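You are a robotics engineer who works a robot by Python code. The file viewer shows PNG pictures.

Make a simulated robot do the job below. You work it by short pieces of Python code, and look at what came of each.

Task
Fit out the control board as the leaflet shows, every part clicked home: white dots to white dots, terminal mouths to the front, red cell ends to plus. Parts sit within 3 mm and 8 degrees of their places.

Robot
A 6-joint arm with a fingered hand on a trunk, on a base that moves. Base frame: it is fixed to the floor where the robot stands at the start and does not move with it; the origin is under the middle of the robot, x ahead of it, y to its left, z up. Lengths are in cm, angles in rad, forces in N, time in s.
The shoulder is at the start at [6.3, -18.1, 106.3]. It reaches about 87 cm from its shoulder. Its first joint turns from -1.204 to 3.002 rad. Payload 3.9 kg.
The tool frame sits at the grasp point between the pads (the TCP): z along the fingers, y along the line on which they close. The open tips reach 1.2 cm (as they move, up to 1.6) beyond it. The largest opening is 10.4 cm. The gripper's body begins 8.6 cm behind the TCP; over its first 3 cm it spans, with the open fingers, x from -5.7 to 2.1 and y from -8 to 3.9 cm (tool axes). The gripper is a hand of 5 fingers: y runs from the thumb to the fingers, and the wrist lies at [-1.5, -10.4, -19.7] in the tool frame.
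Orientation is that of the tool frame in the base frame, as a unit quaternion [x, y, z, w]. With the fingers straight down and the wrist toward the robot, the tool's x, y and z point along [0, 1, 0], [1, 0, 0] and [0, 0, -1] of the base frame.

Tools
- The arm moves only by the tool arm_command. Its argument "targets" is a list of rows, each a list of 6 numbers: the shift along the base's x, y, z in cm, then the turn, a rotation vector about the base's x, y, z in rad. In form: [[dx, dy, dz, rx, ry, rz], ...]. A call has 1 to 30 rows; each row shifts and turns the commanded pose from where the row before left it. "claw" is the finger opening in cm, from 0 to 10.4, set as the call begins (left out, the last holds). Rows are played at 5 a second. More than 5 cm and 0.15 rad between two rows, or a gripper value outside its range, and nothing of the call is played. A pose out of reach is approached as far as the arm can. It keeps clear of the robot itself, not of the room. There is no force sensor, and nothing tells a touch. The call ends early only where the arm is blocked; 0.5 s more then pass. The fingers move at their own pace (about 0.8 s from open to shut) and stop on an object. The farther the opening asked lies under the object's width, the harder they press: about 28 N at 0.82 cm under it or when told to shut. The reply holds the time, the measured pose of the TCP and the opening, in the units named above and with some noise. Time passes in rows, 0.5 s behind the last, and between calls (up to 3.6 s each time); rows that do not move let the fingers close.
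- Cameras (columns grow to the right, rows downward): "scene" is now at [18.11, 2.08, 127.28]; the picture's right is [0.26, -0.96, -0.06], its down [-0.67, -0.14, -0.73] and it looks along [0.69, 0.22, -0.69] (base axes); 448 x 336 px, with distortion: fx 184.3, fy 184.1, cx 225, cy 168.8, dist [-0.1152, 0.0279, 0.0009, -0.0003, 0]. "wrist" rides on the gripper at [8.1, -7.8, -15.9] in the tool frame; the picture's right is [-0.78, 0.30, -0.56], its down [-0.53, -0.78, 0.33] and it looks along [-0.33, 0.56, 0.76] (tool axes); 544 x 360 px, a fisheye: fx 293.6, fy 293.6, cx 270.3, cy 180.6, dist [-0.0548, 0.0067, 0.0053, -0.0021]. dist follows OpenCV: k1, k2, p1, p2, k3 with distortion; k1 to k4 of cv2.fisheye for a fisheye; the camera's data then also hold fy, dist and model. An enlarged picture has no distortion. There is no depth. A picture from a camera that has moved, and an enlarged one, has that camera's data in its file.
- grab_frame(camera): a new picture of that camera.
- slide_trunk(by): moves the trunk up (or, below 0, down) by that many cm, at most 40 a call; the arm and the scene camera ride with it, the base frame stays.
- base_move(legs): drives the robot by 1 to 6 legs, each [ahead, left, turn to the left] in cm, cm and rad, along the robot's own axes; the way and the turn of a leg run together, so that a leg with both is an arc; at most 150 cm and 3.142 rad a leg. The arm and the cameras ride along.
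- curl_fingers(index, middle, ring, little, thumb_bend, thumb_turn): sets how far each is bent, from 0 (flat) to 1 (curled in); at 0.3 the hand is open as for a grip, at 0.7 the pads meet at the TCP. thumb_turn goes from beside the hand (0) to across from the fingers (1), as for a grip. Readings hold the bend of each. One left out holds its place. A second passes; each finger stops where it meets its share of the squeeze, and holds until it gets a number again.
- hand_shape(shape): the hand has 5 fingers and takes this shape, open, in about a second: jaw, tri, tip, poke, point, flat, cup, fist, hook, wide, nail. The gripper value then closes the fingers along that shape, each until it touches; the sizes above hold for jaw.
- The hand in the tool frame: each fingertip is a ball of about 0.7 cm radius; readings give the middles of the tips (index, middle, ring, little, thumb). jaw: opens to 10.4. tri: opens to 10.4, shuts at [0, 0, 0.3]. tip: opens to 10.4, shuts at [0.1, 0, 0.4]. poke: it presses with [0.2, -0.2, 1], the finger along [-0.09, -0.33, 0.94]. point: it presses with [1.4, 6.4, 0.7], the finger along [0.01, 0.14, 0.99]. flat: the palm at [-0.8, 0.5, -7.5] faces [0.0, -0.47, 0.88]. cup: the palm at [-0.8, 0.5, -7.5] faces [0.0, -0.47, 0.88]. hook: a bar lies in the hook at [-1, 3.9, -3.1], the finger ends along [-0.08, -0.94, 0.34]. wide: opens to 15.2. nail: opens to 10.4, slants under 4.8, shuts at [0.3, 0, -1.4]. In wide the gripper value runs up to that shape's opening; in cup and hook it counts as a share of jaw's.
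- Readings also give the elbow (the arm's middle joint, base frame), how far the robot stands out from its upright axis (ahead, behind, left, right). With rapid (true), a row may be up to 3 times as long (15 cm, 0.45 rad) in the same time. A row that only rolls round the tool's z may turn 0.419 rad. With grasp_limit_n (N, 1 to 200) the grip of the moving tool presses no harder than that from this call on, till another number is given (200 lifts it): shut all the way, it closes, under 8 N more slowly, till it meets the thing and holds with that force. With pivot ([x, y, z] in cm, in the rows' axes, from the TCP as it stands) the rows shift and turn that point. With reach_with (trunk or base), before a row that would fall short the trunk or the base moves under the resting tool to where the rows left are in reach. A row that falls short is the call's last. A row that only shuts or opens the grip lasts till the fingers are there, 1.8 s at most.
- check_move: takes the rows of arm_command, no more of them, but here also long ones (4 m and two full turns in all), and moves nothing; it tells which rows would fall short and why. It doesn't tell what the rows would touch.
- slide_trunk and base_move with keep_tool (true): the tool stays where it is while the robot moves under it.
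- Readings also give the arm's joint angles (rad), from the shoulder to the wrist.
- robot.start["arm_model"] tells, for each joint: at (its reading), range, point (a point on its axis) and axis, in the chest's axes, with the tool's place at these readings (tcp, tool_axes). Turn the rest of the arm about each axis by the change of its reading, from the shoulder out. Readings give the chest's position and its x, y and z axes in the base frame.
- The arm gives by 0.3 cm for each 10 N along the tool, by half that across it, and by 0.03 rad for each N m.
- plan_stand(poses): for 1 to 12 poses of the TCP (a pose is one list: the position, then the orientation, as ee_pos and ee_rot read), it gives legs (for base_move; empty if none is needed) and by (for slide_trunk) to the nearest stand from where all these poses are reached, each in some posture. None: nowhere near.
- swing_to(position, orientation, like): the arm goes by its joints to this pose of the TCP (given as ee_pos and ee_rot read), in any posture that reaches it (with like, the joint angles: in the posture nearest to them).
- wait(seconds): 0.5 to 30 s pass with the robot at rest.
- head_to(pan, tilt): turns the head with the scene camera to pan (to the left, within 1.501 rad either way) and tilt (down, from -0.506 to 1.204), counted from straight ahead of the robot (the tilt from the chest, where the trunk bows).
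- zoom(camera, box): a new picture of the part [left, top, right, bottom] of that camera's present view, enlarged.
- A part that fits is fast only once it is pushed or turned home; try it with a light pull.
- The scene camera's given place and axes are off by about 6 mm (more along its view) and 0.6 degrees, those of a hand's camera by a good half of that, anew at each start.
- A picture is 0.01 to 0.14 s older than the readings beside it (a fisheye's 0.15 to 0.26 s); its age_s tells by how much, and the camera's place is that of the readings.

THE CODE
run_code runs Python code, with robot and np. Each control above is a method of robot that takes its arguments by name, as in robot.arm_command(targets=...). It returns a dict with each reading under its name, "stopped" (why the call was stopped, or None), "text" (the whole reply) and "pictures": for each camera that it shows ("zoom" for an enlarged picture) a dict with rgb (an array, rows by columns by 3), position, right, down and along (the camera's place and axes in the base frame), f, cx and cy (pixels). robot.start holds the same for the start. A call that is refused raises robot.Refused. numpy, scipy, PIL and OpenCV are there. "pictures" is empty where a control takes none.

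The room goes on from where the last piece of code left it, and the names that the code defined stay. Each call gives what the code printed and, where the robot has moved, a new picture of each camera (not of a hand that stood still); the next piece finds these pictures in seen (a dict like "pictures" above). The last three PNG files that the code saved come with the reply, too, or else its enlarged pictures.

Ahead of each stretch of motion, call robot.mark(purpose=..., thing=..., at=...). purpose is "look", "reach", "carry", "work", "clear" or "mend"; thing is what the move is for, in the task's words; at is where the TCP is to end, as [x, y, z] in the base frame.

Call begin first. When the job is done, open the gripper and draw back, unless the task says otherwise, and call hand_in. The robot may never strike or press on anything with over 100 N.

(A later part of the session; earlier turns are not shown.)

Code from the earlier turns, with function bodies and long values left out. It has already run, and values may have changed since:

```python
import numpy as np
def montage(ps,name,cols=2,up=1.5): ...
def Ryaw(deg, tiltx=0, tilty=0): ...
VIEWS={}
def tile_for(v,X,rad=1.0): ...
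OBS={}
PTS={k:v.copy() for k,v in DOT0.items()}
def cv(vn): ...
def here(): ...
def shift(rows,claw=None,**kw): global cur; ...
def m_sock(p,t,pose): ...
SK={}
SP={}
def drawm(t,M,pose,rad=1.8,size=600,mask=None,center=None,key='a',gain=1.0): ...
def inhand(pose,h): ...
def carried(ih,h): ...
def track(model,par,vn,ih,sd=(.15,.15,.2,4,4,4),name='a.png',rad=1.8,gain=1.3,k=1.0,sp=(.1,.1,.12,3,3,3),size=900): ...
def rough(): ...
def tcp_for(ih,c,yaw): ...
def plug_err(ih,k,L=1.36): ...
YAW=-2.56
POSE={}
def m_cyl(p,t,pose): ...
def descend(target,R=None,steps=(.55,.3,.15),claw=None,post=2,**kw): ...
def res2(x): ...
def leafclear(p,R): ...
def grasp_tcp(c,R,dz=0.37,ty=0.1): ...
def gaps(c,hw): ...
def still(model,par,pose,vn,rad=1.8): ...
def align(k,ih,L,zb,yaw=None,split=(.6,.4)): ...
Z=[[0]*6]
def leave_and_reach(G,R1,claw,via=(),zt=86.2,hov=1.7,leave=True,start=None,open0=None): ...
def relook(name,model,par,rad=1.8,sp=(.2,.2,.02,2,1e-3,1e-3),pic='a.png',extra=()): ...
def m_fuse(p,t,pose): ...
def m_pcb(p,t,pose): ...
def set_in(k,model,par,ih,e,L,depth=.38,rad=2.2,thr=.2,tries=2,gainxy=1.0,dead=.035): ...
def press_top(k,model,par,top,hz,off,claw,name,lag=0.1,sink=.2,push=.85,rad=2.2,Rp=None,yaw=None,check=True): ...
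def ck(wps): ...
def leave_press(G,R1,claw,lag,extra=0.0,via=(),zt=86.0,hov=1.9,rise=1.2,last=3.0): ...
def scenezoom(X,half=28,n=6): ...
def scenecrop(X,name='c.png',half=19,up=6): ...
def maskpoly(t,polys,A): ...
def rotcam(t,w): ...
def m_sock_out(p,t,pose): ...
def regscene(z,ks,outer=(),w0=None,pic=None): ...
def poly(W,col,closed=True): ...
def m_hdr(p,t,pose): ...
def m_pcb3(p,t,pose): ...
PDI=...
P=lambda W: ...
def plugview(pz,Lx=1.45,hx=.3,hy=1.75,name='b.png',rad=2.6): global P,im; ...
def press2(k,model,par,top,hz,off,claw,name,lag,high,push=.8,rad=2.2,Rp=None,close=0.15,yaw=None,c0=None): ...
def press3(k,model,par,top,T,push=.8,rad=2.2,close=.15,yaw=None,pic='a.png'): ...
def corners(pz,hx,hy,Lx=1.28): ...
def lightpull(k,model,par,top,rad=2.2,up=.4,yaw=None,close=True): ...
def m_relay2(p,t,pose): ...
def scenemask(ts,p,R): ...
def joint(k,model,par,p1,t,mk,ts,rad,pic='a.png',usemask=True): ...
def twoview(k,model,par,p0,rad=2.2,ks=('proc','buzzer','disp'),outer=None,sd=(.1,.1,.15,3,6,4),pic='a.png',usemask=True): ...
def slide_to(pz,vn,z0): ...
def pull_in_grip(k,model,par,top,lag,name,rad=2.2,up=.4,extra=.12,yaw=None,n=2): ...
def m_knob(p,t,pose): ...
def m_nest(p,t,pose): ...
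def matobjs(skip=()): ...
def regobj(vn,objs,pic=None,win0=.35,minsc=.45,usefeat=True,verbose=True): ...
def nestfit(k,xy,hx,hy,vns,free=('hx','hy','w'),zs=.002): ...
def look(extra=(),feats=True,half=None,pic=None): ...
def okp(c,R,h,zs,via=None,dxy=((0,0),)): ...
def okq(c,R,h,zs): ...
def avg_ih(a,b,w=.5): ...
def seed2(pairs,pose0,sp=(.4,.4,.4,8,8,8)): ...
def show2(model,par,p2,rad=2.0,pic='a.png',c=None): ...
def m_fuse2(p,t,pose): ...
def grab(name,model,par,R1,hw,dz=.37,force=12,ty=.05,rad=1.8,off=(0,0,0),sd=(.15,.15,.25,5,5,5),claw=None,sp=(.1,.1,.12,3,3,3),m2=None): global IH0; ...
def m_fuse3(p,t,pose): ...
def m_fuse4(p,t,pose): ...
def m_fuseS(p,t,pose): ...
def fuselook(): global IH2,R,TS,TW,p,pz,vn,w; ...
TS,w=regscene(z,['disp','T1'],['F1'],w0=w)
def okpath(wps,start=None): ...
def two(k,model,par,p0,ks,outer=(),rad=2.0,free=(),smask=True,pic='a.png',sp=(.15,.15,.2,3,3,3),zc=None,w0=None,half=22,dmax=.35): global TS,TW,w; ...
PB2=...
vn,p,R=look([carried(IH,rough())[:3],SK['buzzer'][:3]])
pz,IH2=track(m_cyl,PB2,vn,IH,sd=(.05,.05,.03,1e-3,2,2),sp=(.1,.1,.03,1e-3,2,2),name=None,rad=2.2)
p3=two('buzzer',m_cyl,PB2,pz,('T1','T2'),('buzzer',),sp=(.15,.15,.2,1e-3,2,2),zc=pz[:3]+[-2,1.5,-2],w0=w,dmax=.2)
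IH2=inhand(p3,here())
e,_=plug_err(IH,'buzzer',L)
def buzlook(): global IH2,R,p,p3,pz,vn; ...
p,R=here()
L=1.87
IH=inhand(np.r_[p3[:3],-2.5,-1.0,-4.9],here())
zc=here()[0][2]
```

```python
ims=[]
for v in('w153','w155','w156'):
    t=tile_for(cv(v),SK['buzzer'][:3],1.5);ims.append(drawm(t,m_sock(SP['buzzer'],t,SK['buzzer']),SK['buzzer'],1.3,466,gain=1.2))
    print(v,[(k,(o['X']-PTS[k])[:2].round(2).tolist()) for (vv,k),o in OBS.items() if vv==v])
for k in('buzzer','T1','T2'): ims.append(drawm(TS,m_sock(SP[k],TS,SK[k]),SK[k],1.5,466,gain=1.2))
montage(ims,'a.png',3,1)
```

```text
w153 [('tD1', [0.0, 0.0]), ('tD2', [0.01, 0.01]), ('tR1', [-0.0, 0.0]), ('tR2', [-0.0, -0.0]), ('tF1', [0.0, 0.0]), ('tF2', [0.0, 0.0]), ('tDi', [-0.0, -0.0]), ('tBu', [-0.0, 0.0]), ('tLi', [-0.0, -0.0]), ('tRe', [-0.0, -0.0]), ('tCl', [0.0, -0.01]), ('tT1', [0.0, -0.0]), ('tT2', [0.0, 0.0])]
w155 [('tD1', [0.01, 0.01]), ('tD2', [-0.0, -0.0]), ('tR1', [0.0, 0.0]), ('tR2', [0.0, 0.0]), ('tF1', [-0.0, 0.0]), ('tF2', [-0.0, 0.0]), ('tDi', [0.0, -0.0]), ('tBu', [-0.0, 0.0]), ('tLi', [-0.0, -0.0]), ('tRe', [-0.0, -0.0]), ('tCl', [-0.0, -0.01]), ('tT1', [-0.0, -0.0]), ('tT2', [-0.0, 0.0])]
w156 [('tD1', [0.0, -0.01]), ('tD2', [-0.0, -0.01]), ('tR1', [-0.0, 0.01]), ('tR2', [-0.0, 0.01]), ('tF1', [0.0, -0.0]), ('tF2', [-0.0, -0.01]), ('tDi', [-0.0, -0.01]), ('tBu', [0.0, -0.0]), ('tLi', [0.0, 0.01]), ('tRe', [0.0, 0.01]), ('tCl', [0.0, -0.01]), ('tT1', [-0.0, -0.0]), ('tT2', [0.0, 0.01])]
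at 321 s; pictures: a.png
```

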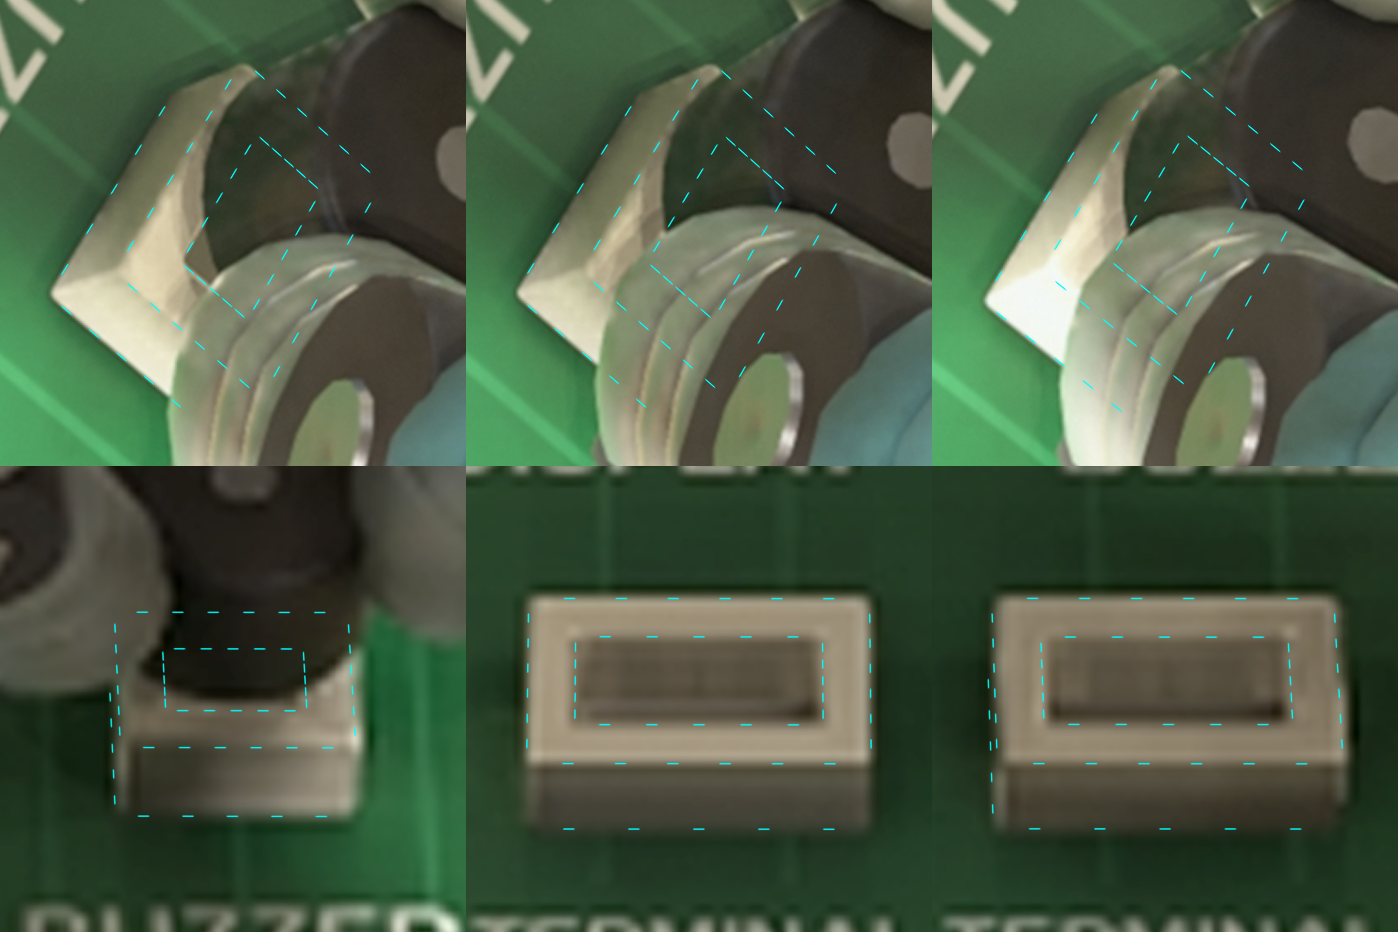

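```python
for i in range(2):
    vn,p,R=look([p3[:3],SK['buzzer'][:3]])
    pz,IH2=track(m_cyl,PB2,vn,IH,sd=(.08,.08,.03,1e-3,3,3),sp=(.1,.1,.03,1e-3,2,2),name=None,rad=2.2)
    p3=two('buzzer',m_cyl,PB2,pz,('T2',),('buzzer',),sp=(.15,.15,.2,1e-3,3,3),zc=pz[:3]+[-2,1.5,-2],w0=w,dmax=.3);IH2=inhand(p3,here());print(IH2[0]);e,_=plug_err(IH2,'buzzer',L)
    print(TS['position'],TS['along'],TS['f'])
```

```text
w157 n 13 rms 0.004 max 0.008 dv [ 0.01  0.27 -0.04] [-2.6 -0.2 -4. ]
  map tcp [61.054 34.243 84.139] [97.92  3.78  2.24]
  search [61.09 34.17 84.72 -2.56 -1.27 -1.05] 0.792
pose [61.083 34.159 84.736] [-2.6 -1.4 -0.7] sd [0.01  0.015 0.024] [0.  0.5 0.3] {} used 35/46 inl 0.83
  in hand [ 0.018 -0.059 -0.6  ] moved [-0.015 -0.011 -0.03 ] [ 1.5 -0.4  0.1]
scene reg [  4.39  -6.9  -11.9 ] n 71 inl 0.89
  depth shift 0.26
pose [61.166 34.291 84.523] [-2.6 -1.2 -2.4] sd [0.005 0.007 0.01 ] [0.  0.4 0.4] {} used 69/92 inl 0.90
[-0.09462348  0.05004131 -0.38797671]
  plug bottom to socket top [-0.235 -0.007  0.037] yaw err -0.0 tilt [-1.2 -2.4]
[ 10.7   42.   146.71] [ 0.64926486 -0.035254   -0.75978108] 1846.4
w158 n 13 rms 0.004 max 0.008 dv [ 0.01  0.27 -0.04] [-2.6 -0.2 -4. ]
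  map tcp [61.054 34.243 84.14 ] [97.92  3.78  2.24]
  search [ 6.110e+01  3.417e+01  8.471e+01 -2.560e+00  6.000e-02 -2.000e-02] 0.79
pose [61.087 34.166 84.725] [-2.6 -1.2 -0.5] sd [0.01  0.015 0.024] [0.  0.5 0.4] {} used 33/46 inl 0.91
  in hand [ 0.013 -0.053 -0.589] moved [-0.02  -0.006 -0.019] [ 1.2 -0.3  0.1]
scene reg [  4.85  -6.96 -12.47] n 71 inl 0.86
  depth shift 0.24
pose [61.169 34.291 84.521] [-2.6 -1.2 -2.1] sd [0.005 0.007 0.01 ] [0.  0.4 0.4] {} used 68/92 inl 0.88
[-0.0977505   0.04959747 -0.3862676 ]
  plug bottom to socket top [-0.229 -0.007  0.039] yaw err -0.0 tilt [-1.2 -2.1]
[ 10.7   42.   146.71] [ 0.64929253 -0.03527496 -0.75975645] 1846.4
at 321 s; pictures: a.png
```

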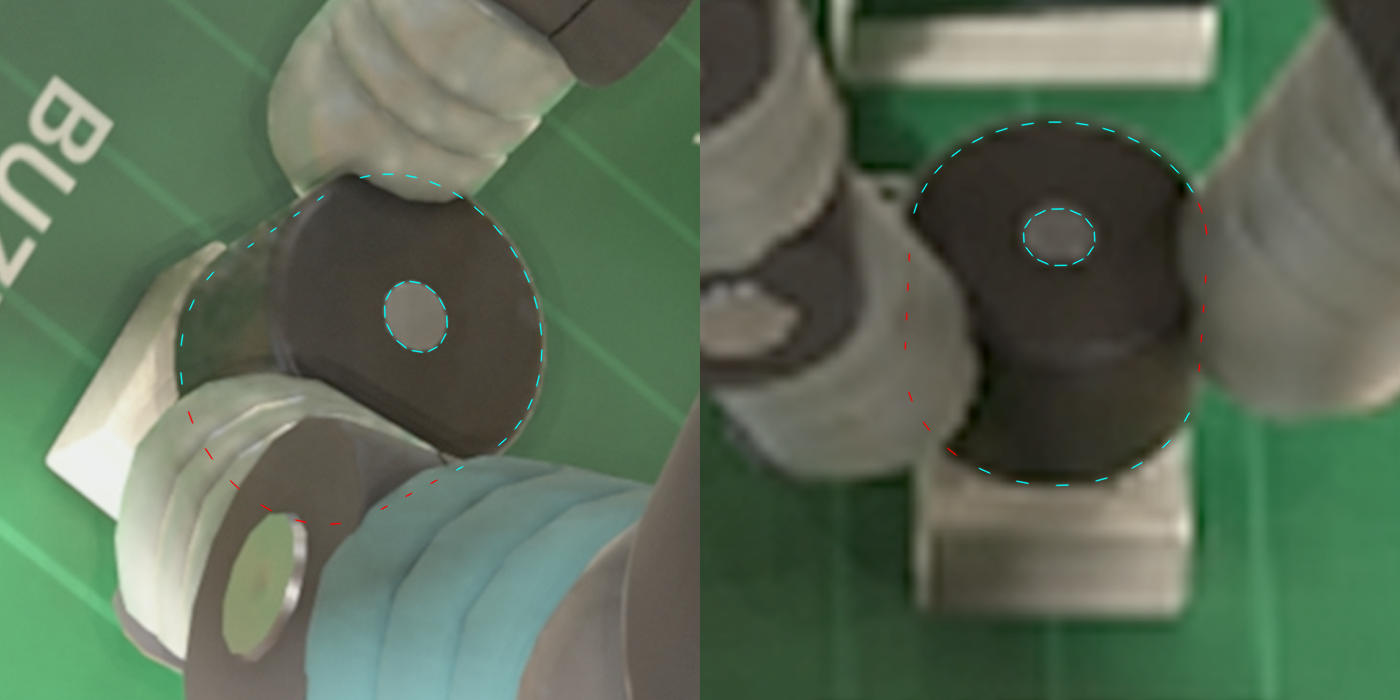

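```python
cur=robot.wait(seconds=.5);print(cur['time_s'],cur['ee_pos'],cur['width'])
vn,p,R=look([p3[:3],SK['buzzer'][:3]])
pz,IH2=track(m_cyl,PB2,vn,IH,sd=(.08,.08,.03,1e-3,3,3),sp=(.1,.1,.03,1e-3,2,2),name=None,rad=2.2)
p3=two('buzzer',m_cyl,PB2,pz,('T2',),('buzzer',),sp=(.15,.15,.2,1e-3,3,3),zc=pz[:3]+[-2,1.5,-2],w0=w,dmax=.3);IH2=inhand(p3,here());print(IH2[0]);e,_=plug_err(IH2,'buzzer',L)
print({k:v for k,v in VIEWS[vn]['tiles'][0].items() if 'age' in k})
```

```text
321.7 [60.79, 34.58, 84.39] 1.19
w159 n 12 rms 0.003 max 0.006 dv [ 0.02  0.21 -0.09] [-0.2 -1.3 -1.1]
  map tcp [60.948 34.285 84.179] [97.9   3.94  2.31]
  search [ 6.099e+01  3.421e+01  8.475e+01 -2.570e+00 -2.200e-01  8.000e-02] 0.79
pose [60.983 34.204 84.757] [-2.6 -0.9 -0.2] sd [0.01  0.015 0.024] [0.  0.5 0.3] {} used 32/46 inl 0.88
  in hand [ 0.012 -0.057 -0.582] moved [-0.021 -0.01  -0.012] [ 1.  -0.2  0.1]
scene reg [  2.86  -6.28 -10.61] n 72 inl 0.89
  depth shift 0.18
pose [61.041 34.295 84.612] [-2.6 -0.6 -0.5] sd [0.005 0.007 0.01 ] [0.  0.5 0.4] {} used 67/92 inl 0.85
[-0.06641032  0.01753095 -0.43734458]
  plug bottom to socket top [-0.05 -0.03 -0.05] yaw err 0.0 tilt [-0.6 -0.5]
{'age_s': 0.234}
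at 322 s; pictures: scene, wrist, a.png
```

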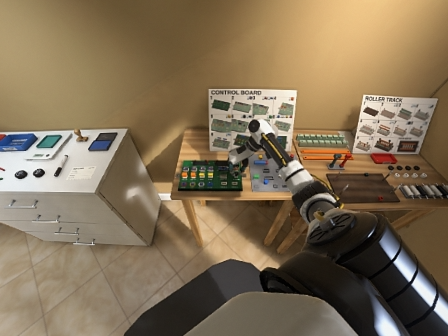

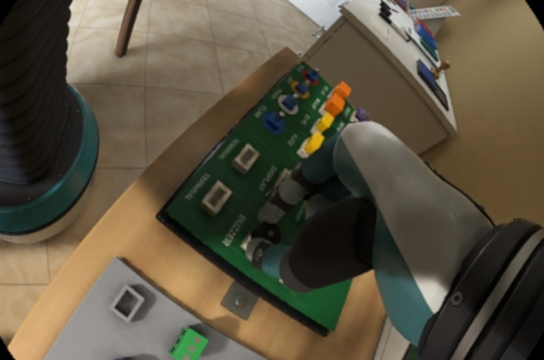

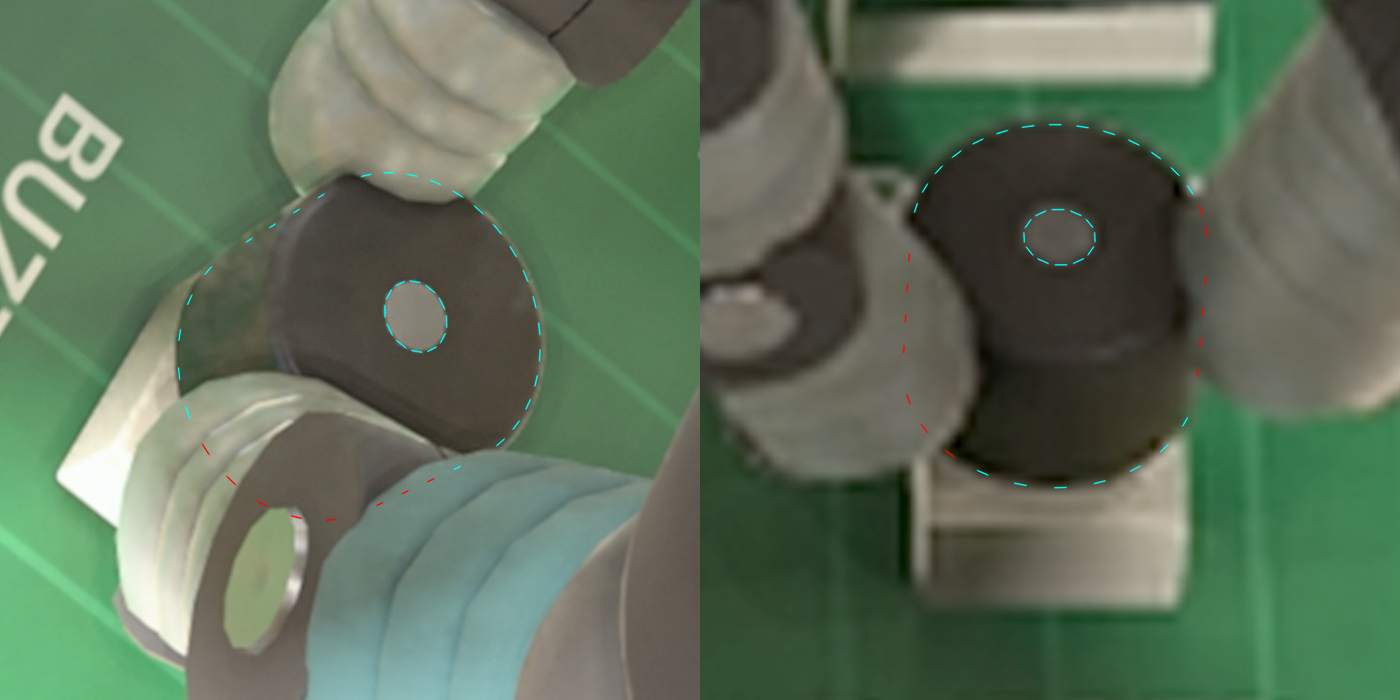

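```python
for i in range(2):
    cur=robot.wait(seconds=.5);print(cur['time_s'],cur['ee_pos'],cur['width'])
    vn,p,R=look([p3[:3],SK['buzzer'][:3]])
    pz,IH2=track(m_cyl,PB2,vn,IH,sd=(.08,.08,.03,1e-3,3,3),sp=(.1,.1,.03,1e-3,2,2),name=None,rad=2.2)
    p3=two('buzzer',m_cyl,PB2,pz,('T2',),('buzzer',),sp=(.15,.15,.2,1e-3,3,3),zc=pz[:3]+[-2,1.5,-2],w0=w,dmax=.3);IH2=inhand(p3,here());print(IH2[0]);e,_=plug_err(IH2,'buzzer',L)
```

```text
322.2 [60.78, 34.58, 84.39] 1.19
w160 n 12 rms 0.003 max 0.005 dv [ 0.04  0.21 -0.08] [-0.5 -2.  -1.2]
  map tcp [60.951 34.295 84.175] [97.92  3.95  2.28]
  search [60.99 34.22 84.75 -2.55 -0.95 -0.35] 0.787
pose [60.986 34.208 84.76 ] [-2.6 -1.  -0.3] sd [0.01  0.015 0.024] [0.  0.5 0.4] {} used 33/46 inl 0.82
  in hand [ 0.015 -0.062 -0.589] moved [-0.018 -0.015 -0.018] [ 1.1 -0.3  0.1]
scene reg [  3.14  -6.43 -10.79] n 71 inl 0.86
  depth shift 0.20
pose [61.046 34.304 84.607] [-2.6 -0.5 -0.3] sd [0.005 0.006 0.01 ] [0.  0.5 0.4] {} used 68/92 inl 0.81
[-0.06776766  0.01701617 -0.43710204]
  plug bottom to socket top [-0.049 -0.043 -0.046] yaw err -0.0 tilt [-0.5 -0.3]
322.7 [60.79, 34.58, 84.39] 1.26
w161 n 12 rms 0.003 max 0.005 dv [ 0.04  0.21 -0.08] [-0.5 -2.  -1.2]
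  map tcp [60.952 34.294 84.176] [97.92  3.95  2.28]
  search [60.99 34.24 84.75 -2.55 -1.59 -0.32] 0.781
pose [60.986 34.238 84.758] [-2.6 -1.4  0. ] sd [0.01  0.015 0.024] [0.  0.5 0.4] {} used 31/46 inl 0.97
  in hand [ 0.011 -0.032 -0.584] moved [-0.021  0.015 -0.014] [1.4 0.1 0.1]
scene reg [  3.3   -6.45 -11.17] n 70 inl 0.90
  depth shift 0.16
pose [61.032 34.313 84.638] [-2.6 -0.6  0.5] sd [0.005 0.006 0.01 ] [0.  0.4 0.3] {} used 66/92 inl 0.91
[-0.05203973  0.03041449 -0.46483995]
  plug bottom to socket top [-0.008 -0.047 -0.076] yaw err -0.0 tilt [-0.6  0.5]
at 323 s; pictures: scene, wrist, a.png
```

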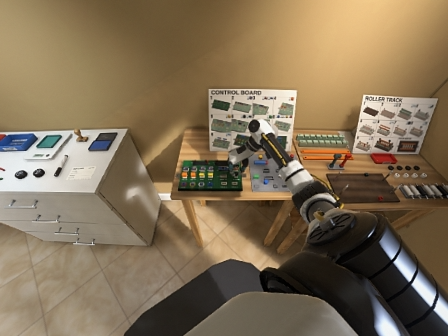

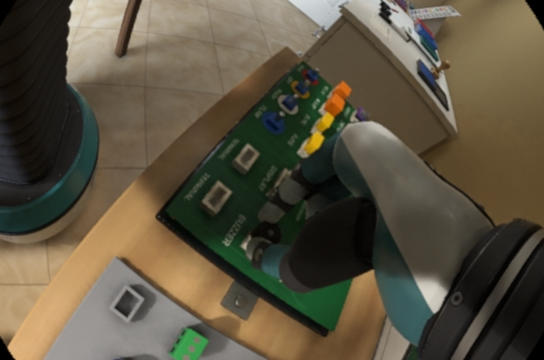

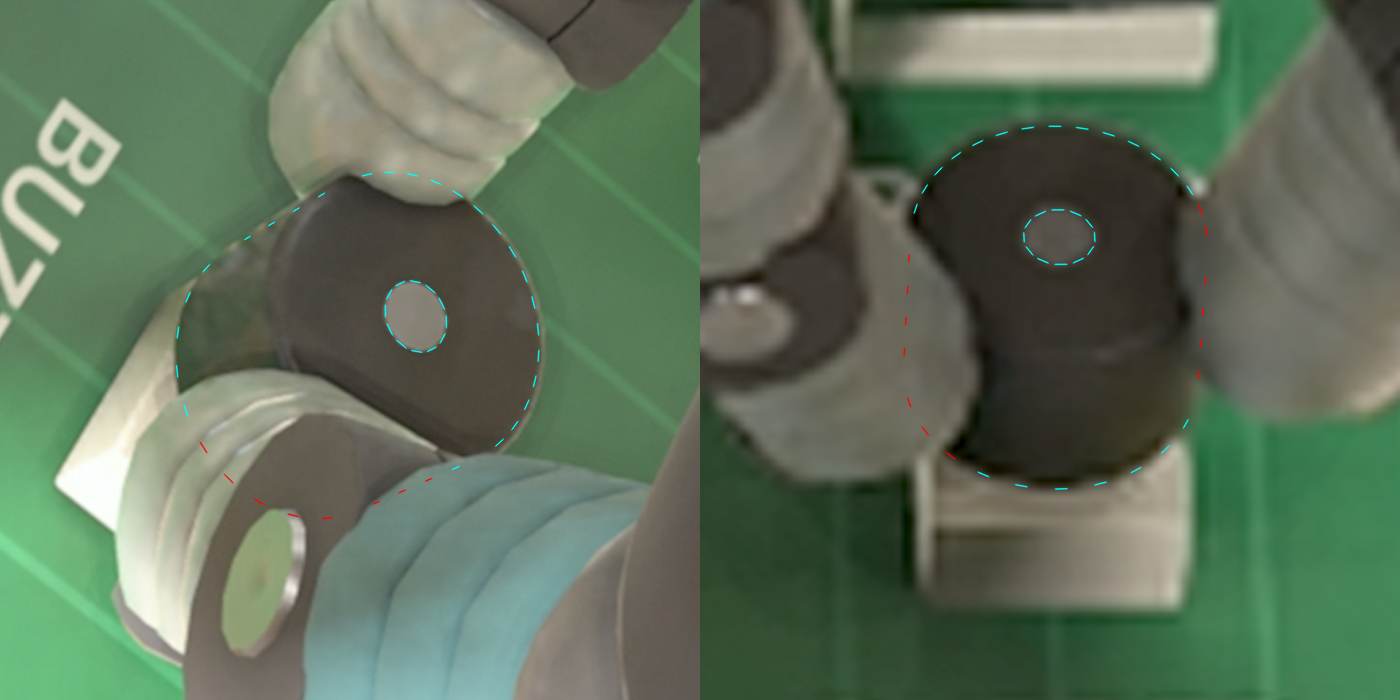

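```python
def settle(s=.5):
    global cur
    cur=robot.wait(seconds=s)
IH=avg_ih(inhand(pz,here()),IH2,.6);e,_=plug_err(IH,'buzzer',L);p,R=here()
robot.mark(purpose='work',thing='buzzer',at=(p-[0,0,.7]).tolist())
shift([[0,-.01,-.12],[0,0,-.15],[0,0,-.2]]+Z*2);zc=p[2]-.47;settle()
def buzlook():
    global vn,p,R,pz,IH2,p3
    vn,p,R=look([carried(IH,rough())[:3],SK['buzzer'][:3]]);print('lag',p[2]-zc)
    pz,IH2=track(m_cyl,PB2,vn,IH,sd=(.08,.08,.03,1e-3,3,3),sp=(.1,.1,.03,1e-3,2,2),name=None,rad=2.2)
    p3=two('buzzer',m_cyl,PB2,pz,('T2',),('buzzer',),sp=(.15,.15,.2,1e-3,3,3),zc=pz[:3]+[-2,1.5,-2],w0=w,dmax=.25);IH2=inhand(p3,here());print(IH2[0]);e,_=plug_err(IH2,'buzzer',L)
buzlook()
```

```text
plug bottom to socket top [ 0.005 -0.007 -0.124] yaw err -0.0 tilt [-0.9  0.3]
t 324.1 ee [60.67, 34.45, 83.93] [97.72  4.28  2.12] w 1.21 tips [0.11, 1.19, 0.39] [0.18, -1.36, 0.29]
w162 n 12 rms 0.003 max 0.006 dv [ 0.09  0.22 -0.09] [-2.3 -1.7 -0.1]
  map tcp [60.967 34.27  83.75 ] [97.95  3.96  2.33]
lag 0.043495402433350705
  search [61.03 34.21 84.27 -2.52 -1.59  3.92] 0.779
pose [61.031 34.2   84.278] [-2.5 -1.3  4.1] sd [0.01  0.015 0.024] [0.  0.4 0.3] {} used 32/46 inl 0.91
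  in hand [-0.02  -0.052 -0.534] moved [ 0.007 -0.058 -0.021] [-0.1  3.8  0.2]
scene reg [ 1.79 -6.21 -8.96] n 70 inl 0.93
  depth shift 0.07
pose [61.05  34.232 84.232] [-2.5 -1.4  4.2] sd [0.005 0.007 0.011] [0.  0.4 0.3] {} used 67/92 inl 0.85
[-0.04665992 -0.0249621  -0.48809563]
  plug bottom to socket top [0.095 0.058 0.324] yaw err -0.0 tilt [-1.4  4.2]
at 325 s; pictures: scene, wrist, a.png
```

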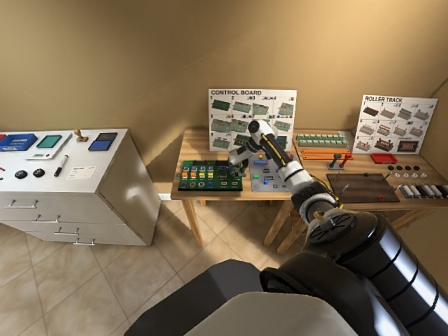

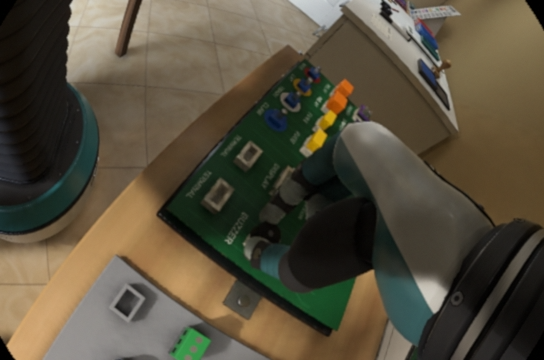

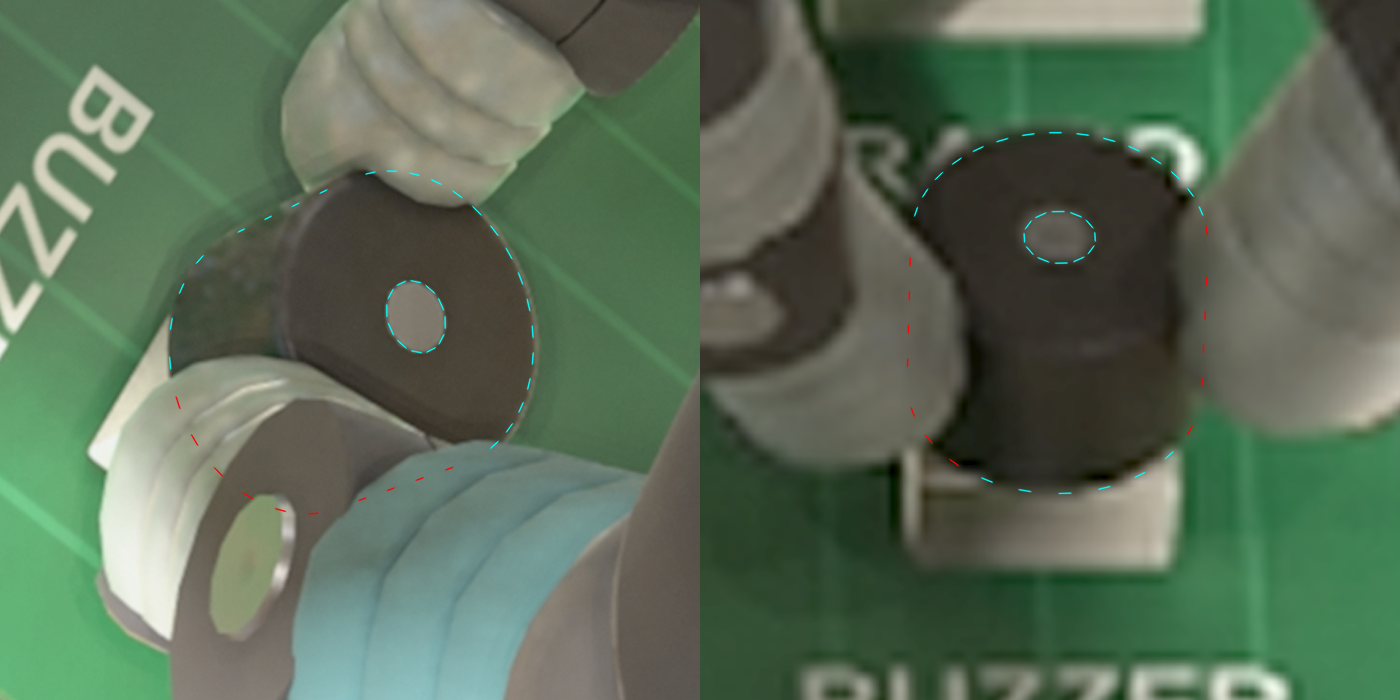

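```python
shift([[-.07,.02,-.15],[0,0,-.3],[0,0,-.3]]+Z*2);zc-=.75;settle()
buzlook()
```

```text
t 325.9 ee [60.42, 34.33, 83.51] [97.72  4.28  2.12] w 1.17 tips [0.14, 1.15, 0.38] [0.12, -1.26, 0.2]
w163 n 12 rms 0.002 max 0.005 dv [-0.16  0.16 -0.14] [-1.4 -3.5 -0.9]
  map tcp [60.734 34.214 83.356] [98.01  4.    2.27]
lag 0.39955086623733393
  search [61.02 34.28 83.87 -2.46 -1.5  -0.79] 0.615
pose [61.026 34.283 83.865] [-2.5 -1.   0.2] sd [0.011 0.017 0.027] [0.  0.5 0.5] {} used 28/46 inl 0.89
  in hand [-0.266  0.053 -0.526] moved [-0.239  0.047 -0.013] [ 0.1 -0.1 -0. ]
scene reg [ 2.3  -6.4  -9.16] n 70 inl 0.93
  depth shift -0.05
pose [61.002 34.244 83.931] [-2.5 -0.8  1.6] sd [0.005 0.007 0.011] [0.  0.4 0.4] {} used 62/92 inl 0.85
[-0.23279802  0.02095562 -0.59087019]
  plug bottom to socket top [0.058 0.028 0.63 ] yaw err -0.1 tilt [-0.8  1.6]
at 326 s; pictures: scene, wrist, a.png
```

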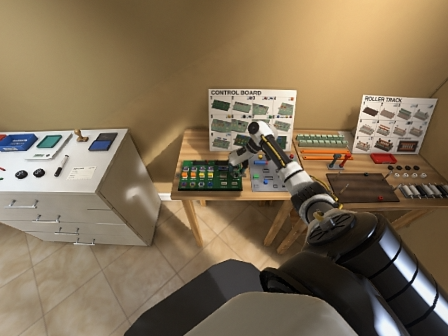

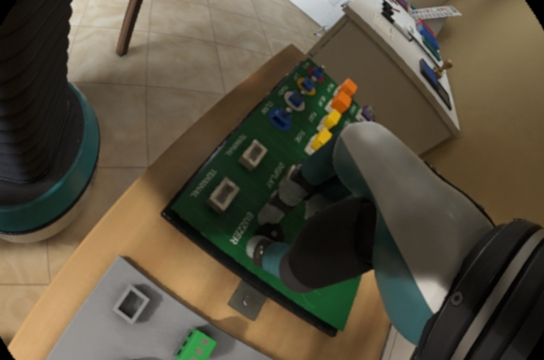

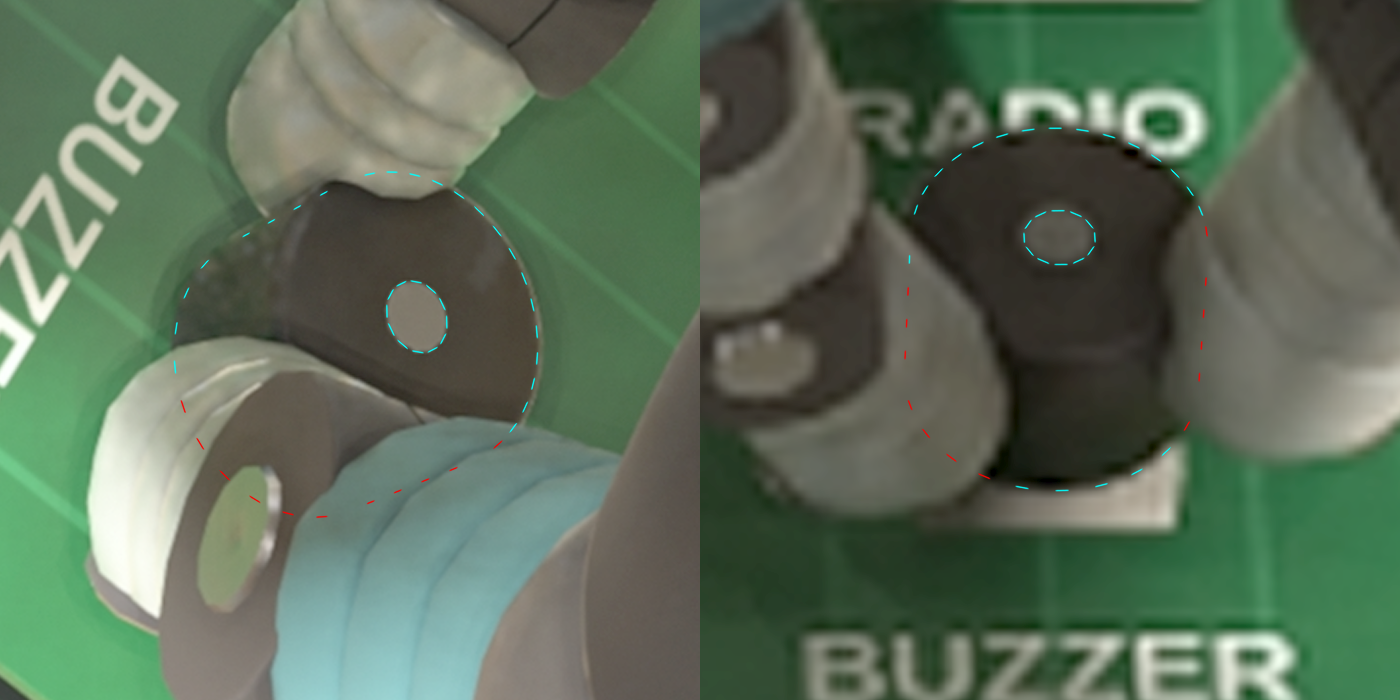

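```python
shift([[.16,.03,-.1],[0,0,-.25]]+Z*2);zc-=.35;settle()
buzlook();lag=p[2]-zc
pz=pull_in_grip('buzzer',m_cyl,PB2,1.23,lag,'buzzer',extra=0,up=.42);settle();zc=here()[0][2];buzlook()
```

```text
t 327.3 ee [60.5, 34.4, 83.38] [97.84  4.28  2.12] w 1.04 tips [0.26, 1.13, 0.42] [0.12, -1.37, 0.16]
w164 n 12 rms 0.002 max 0.005 dv [ 0.    0.09 -0.1 ] [-1.  -1.2  0.5]
  map tcp [60.772 34.26  83.297] [98.03  3.89  2.27]
lag 0.6908861031139253
  search [61.04 34.32 83.82 -2.45 -1.57 -1.03] 0.596
pose [61.042 34.315 83.819] [-2.4 -0.8 -0.2] sd [0.011 0.017 0.027] [0.  0.5 0.4] {} used 29/46 inl 0.93
  in hand [-0.243  0.042 -0.537] moved [-0.216  0.037 -0.024] [-0.  -0.5 -0. ]
scene reg [-2.   -5.95 -3.24] n 70 inl 0.90
  depth shift -0.13
pose [60.996 34.242 83.941] [-2.4 -0.8  1.5] sd [0.006 0.008 0.012] [0.  0.4 0.4] {} used 66/92 inl 0.74
[-0.17940671 -0.01699904 -0.65753493]
  plug bottom to socket top [0.063 0.027 0.621] yaw err -0.1 tilt [-0.8  1.5]
t 329.7 ee [60.73, 34.51, 83.9] [97.61  4.51  2.11] w 1.1 tips [0.16, 1.23, 0.4] [0.15, -1.58, 0.26]
w165 n 12 rms 0.003 max 0.007 dv [ 0.05  0.1  -0.05] [-0.2 -2.8 -1.1]
  map tcp [60.916 34.35  83.684] [97.9   4.06  2.26]
  hand rose 0.39
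pose [61.008 34.244 83.931] [-3.6 -0.5  1.8] sd [0.003 0.004 0.009] [1.  0.4 0.4] {} used 32/46 inl 0.78
  buzzer top above socket 1.239  (score 0.74)
w166 n 12 rms 0.003 max 0.007 dv [ 0.06  0.09 -0.06] [-0.1 -2.2 -1.2]
  map tcp [60.926 34.361 83.718] [97.89  4.03  2.29]
lag 0.034555501069405636
  search [60.9  34.08 84.2  -2.58 -1.63  1.52] 0.722
pose [60.908 34.09  84.183] [-2.6 -1.5  1.7] sd [0.011 0.016 0.026] [0.  0.4 0.3] {} used 32/46 inl 0.88
  in hand [ 0.085 -0.242 -0.473] moved [ 0.112 -0.248  0.04 ] [0.4 1.4 0.1]
scene reg [  5.64  -6.79 -14.61] n 70 inl 0.80
  depth shift 0.25
pose [60.992 34.223 83.963] [-2.6 -0.3  2.1] sd [0.005 0.006 0.01 ] [0.  0.4 0.3] {} used 68/92 inl 0.91
[-0.0307964  -0.13364584 -0.25373801]
  plug bottom to socket top [0.084 0.031 0.598] yaw err 0.0 tilt [-0.3  2.1]
at 330 s; pictures: scene, wrist, c.png, a.png
```

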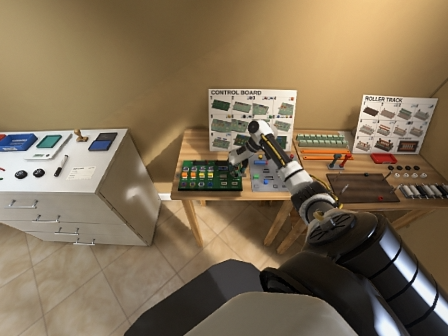

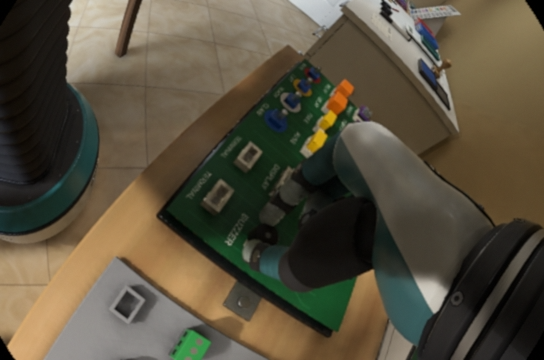

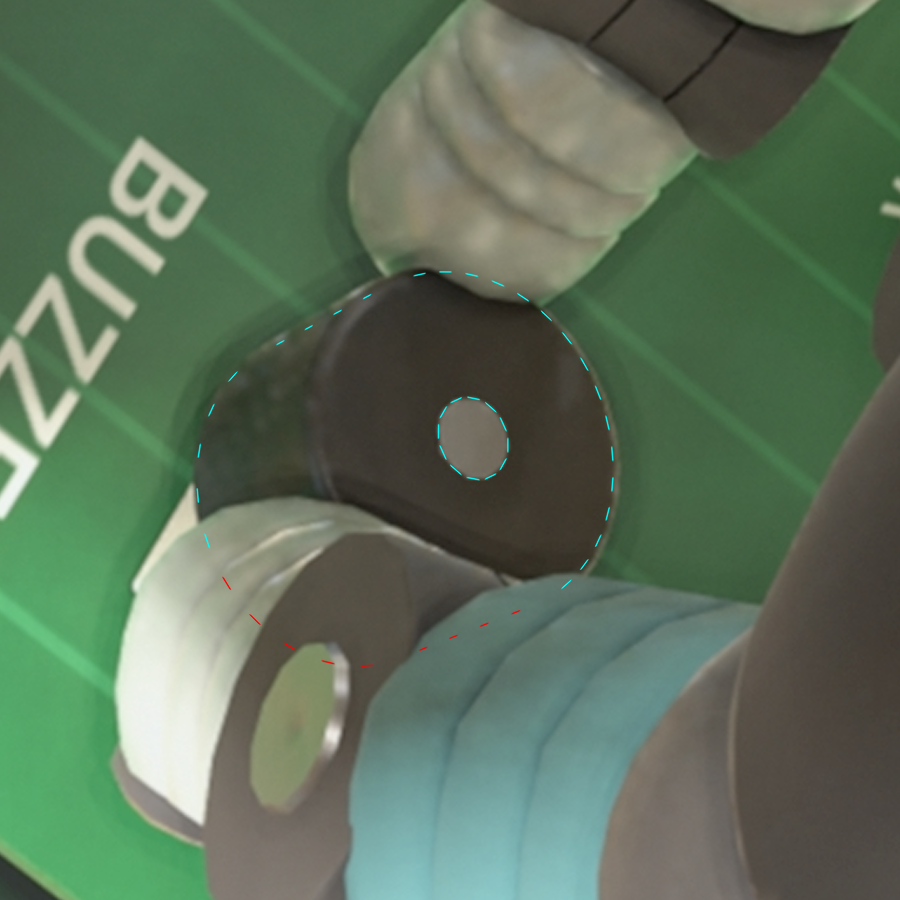

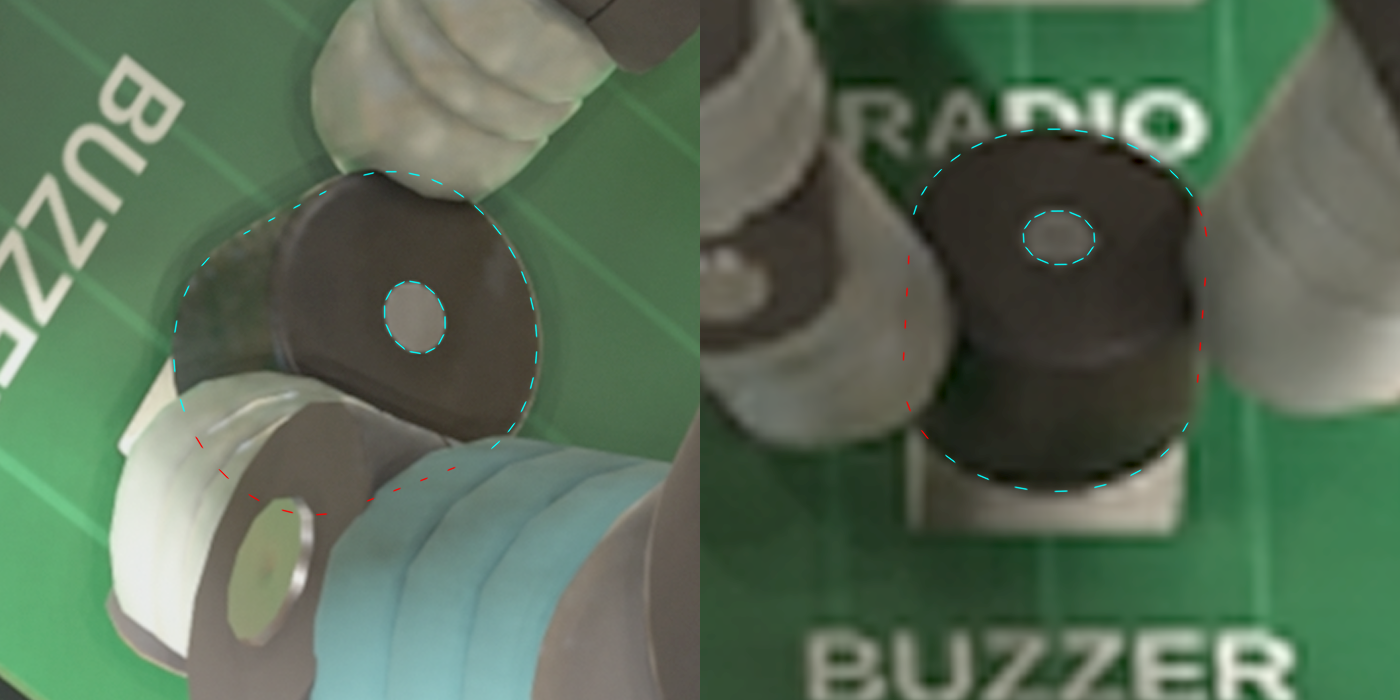

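```python
p,R=here();pd=POSE['disp'];print(pd)
for yaw,ty in((87.4,0),(87.4,5),(87.4,10),(87.4,15),(87.4,-5),(87.4,-10),(87.4,-15),(-2.6,0)):
    R1=Ryaw(yaw,0,ty);G=grasp_tcp(pd[:3],R1,.37,.0)
    print(yaw,ty,okpath([(p+[0,0,2.3],R),(G+[-.3,2,3.5],R1),(G+[.3,-.3,2],R1),(G+[.3,-.3,-.3],R1),(G+[0,0,3.5],R1),(SK['disp'][:3]+[0,0,3],R1),(SK['disp'][:3]+[.3,0,-.5],R1)]),leafclear(G,R1))
for v in('w137','w113','w1'):
    t=tile_for(cv(v),pd[:3],2.5);print(v,t is not None)
```

```text
[ 6.86893345e+01  1.16533884e+01  8.22462300e+01 -2.35048591e+00
 -8.09371022e-02  4.43608708e-01]
87.4 0  row 3, 4, 5, 6 (row 3: the arm is stretched; short by 0.4 cm and 0.0 rad [ 6.64272214  5.99422917  6.89655358  8.16999704  8.45317927  7.31378042
  8.7877277   8.49890582 10.1086332   7.57869835  7.51328521  8.34719568
  8.80139016 11.85174787 20.84754339]
87.4 5  row 3, 4, 5, 6 (row 3: the arm is stretched; short by 3.3 cm and 0.035 r [ 5.96079387  5.41350516  6.45688482  7.84814449  8.13922745  6.43699701
  7.67739599  8.40757748  9.83464816  7.59618552  7.52687992  8.19730658
  7.75925671 10.24909852 19.91995681]
87.4 10  row 3, 4, 5, 6, 7 (row 3: the arm is stretched; short by 5.6 cm and 0.05 [ 5.2909759   4.8489822   6.02546729  7.52394757  7.82154419  5.56786056
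  6.56527108  8.31042454  9.54318936  7.61480615  7.54145073  8.04178547
  6.68822427  8.59489374 18.88619303]
87.4 15  row 3, 4, 5, 6, 7 (row 3: the arm is stretched; short by 7.5 cm and 0.10 [ 4.63836597  4.30495666  5.60558432  7.19987362  7.50254726  4.71298574
  5.45981689  8.20818642  9.23647499  7.63441851  7.55688677  7.88181595
  5.59644404  6.90172303 17.7541196 ]
87.4 -5  row 4, 5 (row 4: the arm is stretched; short by 0.7 cm and 0.0 rad; anot [ 7.33157083  6.58673458  7.34112742  8.48705573  8.7610103   8.19153795
  9.88781589  8.58371453 10.3630593   7.56247771  7.50077009  8.49031202
  9.80669336 13.39064465 21.66189327]
87.4 -10 ok [ 8.02209739  7.18651205  7.78722287  8.79690756  9.06037775  9.06358934
 10.96928824  8.66135813 10.59599013  7.54764706  7.48942978  8.62556639
 10.76751534 14.85407694 22.35680875]
87.4 -15 ok [ 8.70904649  7.78899693  8.23144486  9.09719437  9.34900326  9.92329775
 12.02391409  8.73124573 10.80565293  7.53431926  7.47935061  8.75192942
 11.67654367 16.23090713 22.92700111]
-2.6 0 ok [11.40305856  7.19008811  6.25906944  5.61127695  8.93635143  8.68542509
 10.15937237  5.41139697  5.27996888  5.7966982   9.38270102 10.99905777
 14.50325679 22.24829215 20.59178307]
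w137 True
w113 True
w1 True
at 330 s; pictures: scene, wrist
```

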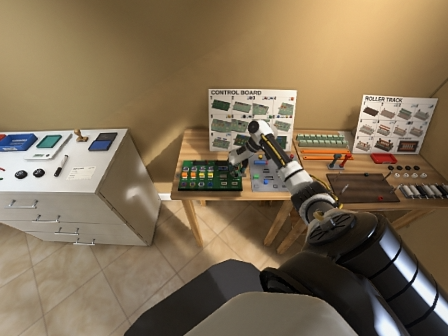

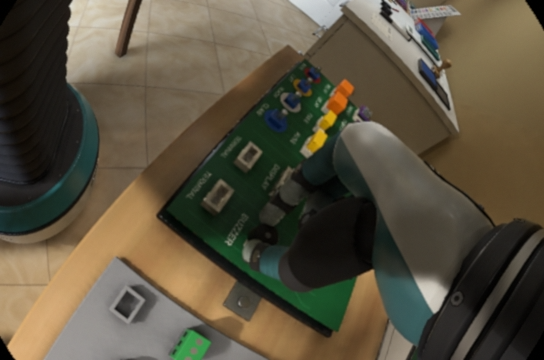

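```python
R1=Ryaw(87.6,0,-12);G=grasp_tcp(pd[:3],R1,.37,.0);print(G)
robot.mark(purpose='reach',thing='display',at=G.tolist())
leave_and_reach(G,R1,4.7,hov=2.0,zt=85.8);settle()
SKIP={'disp'};pz=relook('disp',m_pcb3,PDI,rad=2.6)
```

```text
[68.71742606 11.65221098 81.98444034]
t 334.5 ee [68.73, 12.01, 84.23] [ 87.5  -11.46  -0.83] w 4.55 tips [0.0, 2.99, 0.38] [-0.01, -3.02, 0.27]
  q [ 0.37  1.01  0.    0.9   1.57 -1.34 -1.68]
w167 dv [ 0.    0.26 -0.06] [-0.4 -3.3 -1.5] term1 0.01 term2 0.01 kwhite 0.02 kblue 0.02 kred 0.01 nlong 0.01 nA 0.01 nDi 0.00 nR1 0.01 nC 0.01 nD 0.02 | tcp [69.159 11.788 84.109] [ 87.9  -11.93  -0.61]
pose [68.686 11.623 82.279] [-2.2 -0.1  0.4] sd [0.007 0.004 0.009] [0. 0. 0.] {} used 181/204 inl 0.71
  moved [-0.   -0.03  0.03  0.2 ] score 1.05
at 335 s; pictures: scene, wrist, a.png
```

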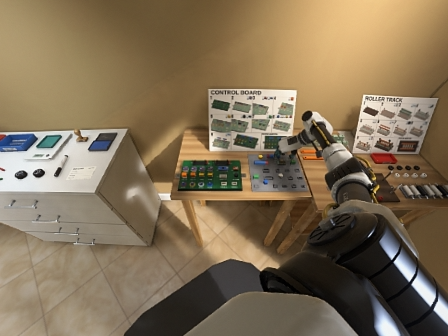

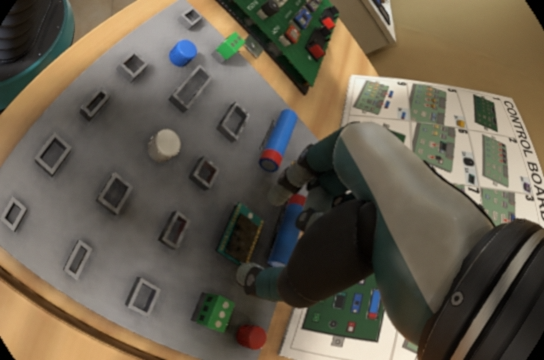

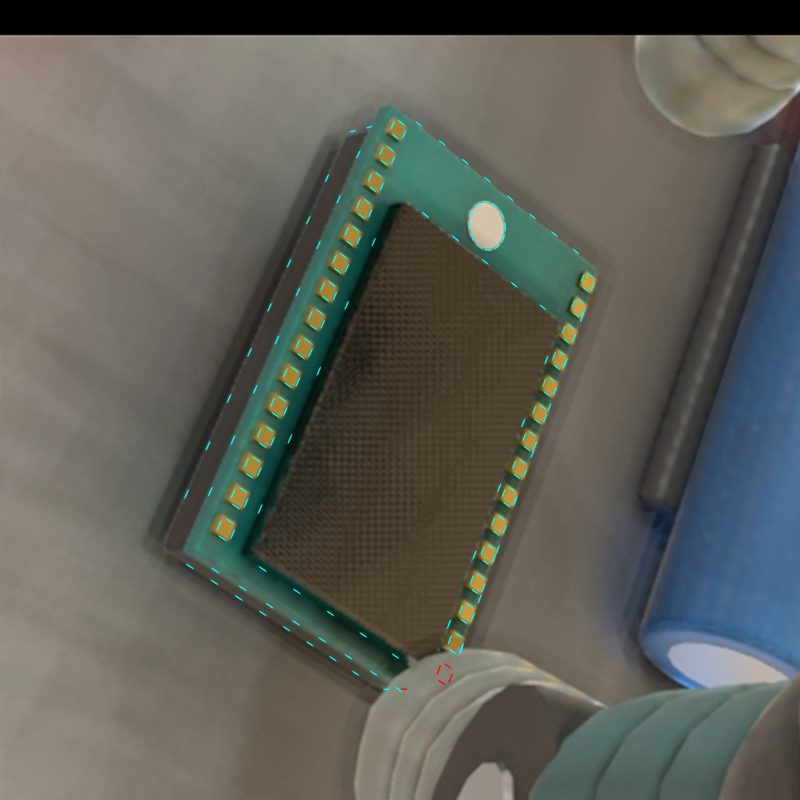

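```python
pose=POSE['disp'];pose[2]=82.26;G=grasp_tcp(pose[:3],R1,.35,.0);robot.mark(purpose='reach',thing='display',at=G.tolist())
descend(G,R1,(.3,.3,.25,.15));settle()
vn,p,R=look([pose[:3]]);gaps(pose[:3]-[0,0,.35],1.985);print('off',(p-G).round(2));print(still(m_pcb3,PDI,pose,vn,2.5))
IH0=inhand(pose,here());print(IH0[0])
z=scenecrop(pose[:3]-[0,0,.5],'c.png',up=5)
```

```text
t 336.2 ee [68.17, 11.87, 82.04] [ 87.17 -11.93  -0.64] w 4.55 tips [0.0, 2.99, 0.38] [-0.01, -3.02, 0.27]
w168 dv [ 0.13  0.26 -0.2 ] [ 0.5 -2.4 -0.1] term1 0.02 term2 0.01 kwhite 0.01 kblue 0.02 kred 0.01 nlong 0.01 nA 0.01 nDi 0.00 nR1 0.01 nC 0.01 nD 0.02 | tcp [68.577 11.613 81.964] [ 87.44 -12.21  -0.5 ]
  part in tool [-0.09  0.02  0.08] gap index 0.29 thumb 0.30
off [-0.14 -0.01 -0.05]
  still? score 0.91 best 1.10 shift [-0.01  0.01  0.   -0.2  -0.27 -0.33]
True
[-0.16808249  0.01587279 -0.26671506]
at 337 s; pictures: scene, wrist, c.png
```

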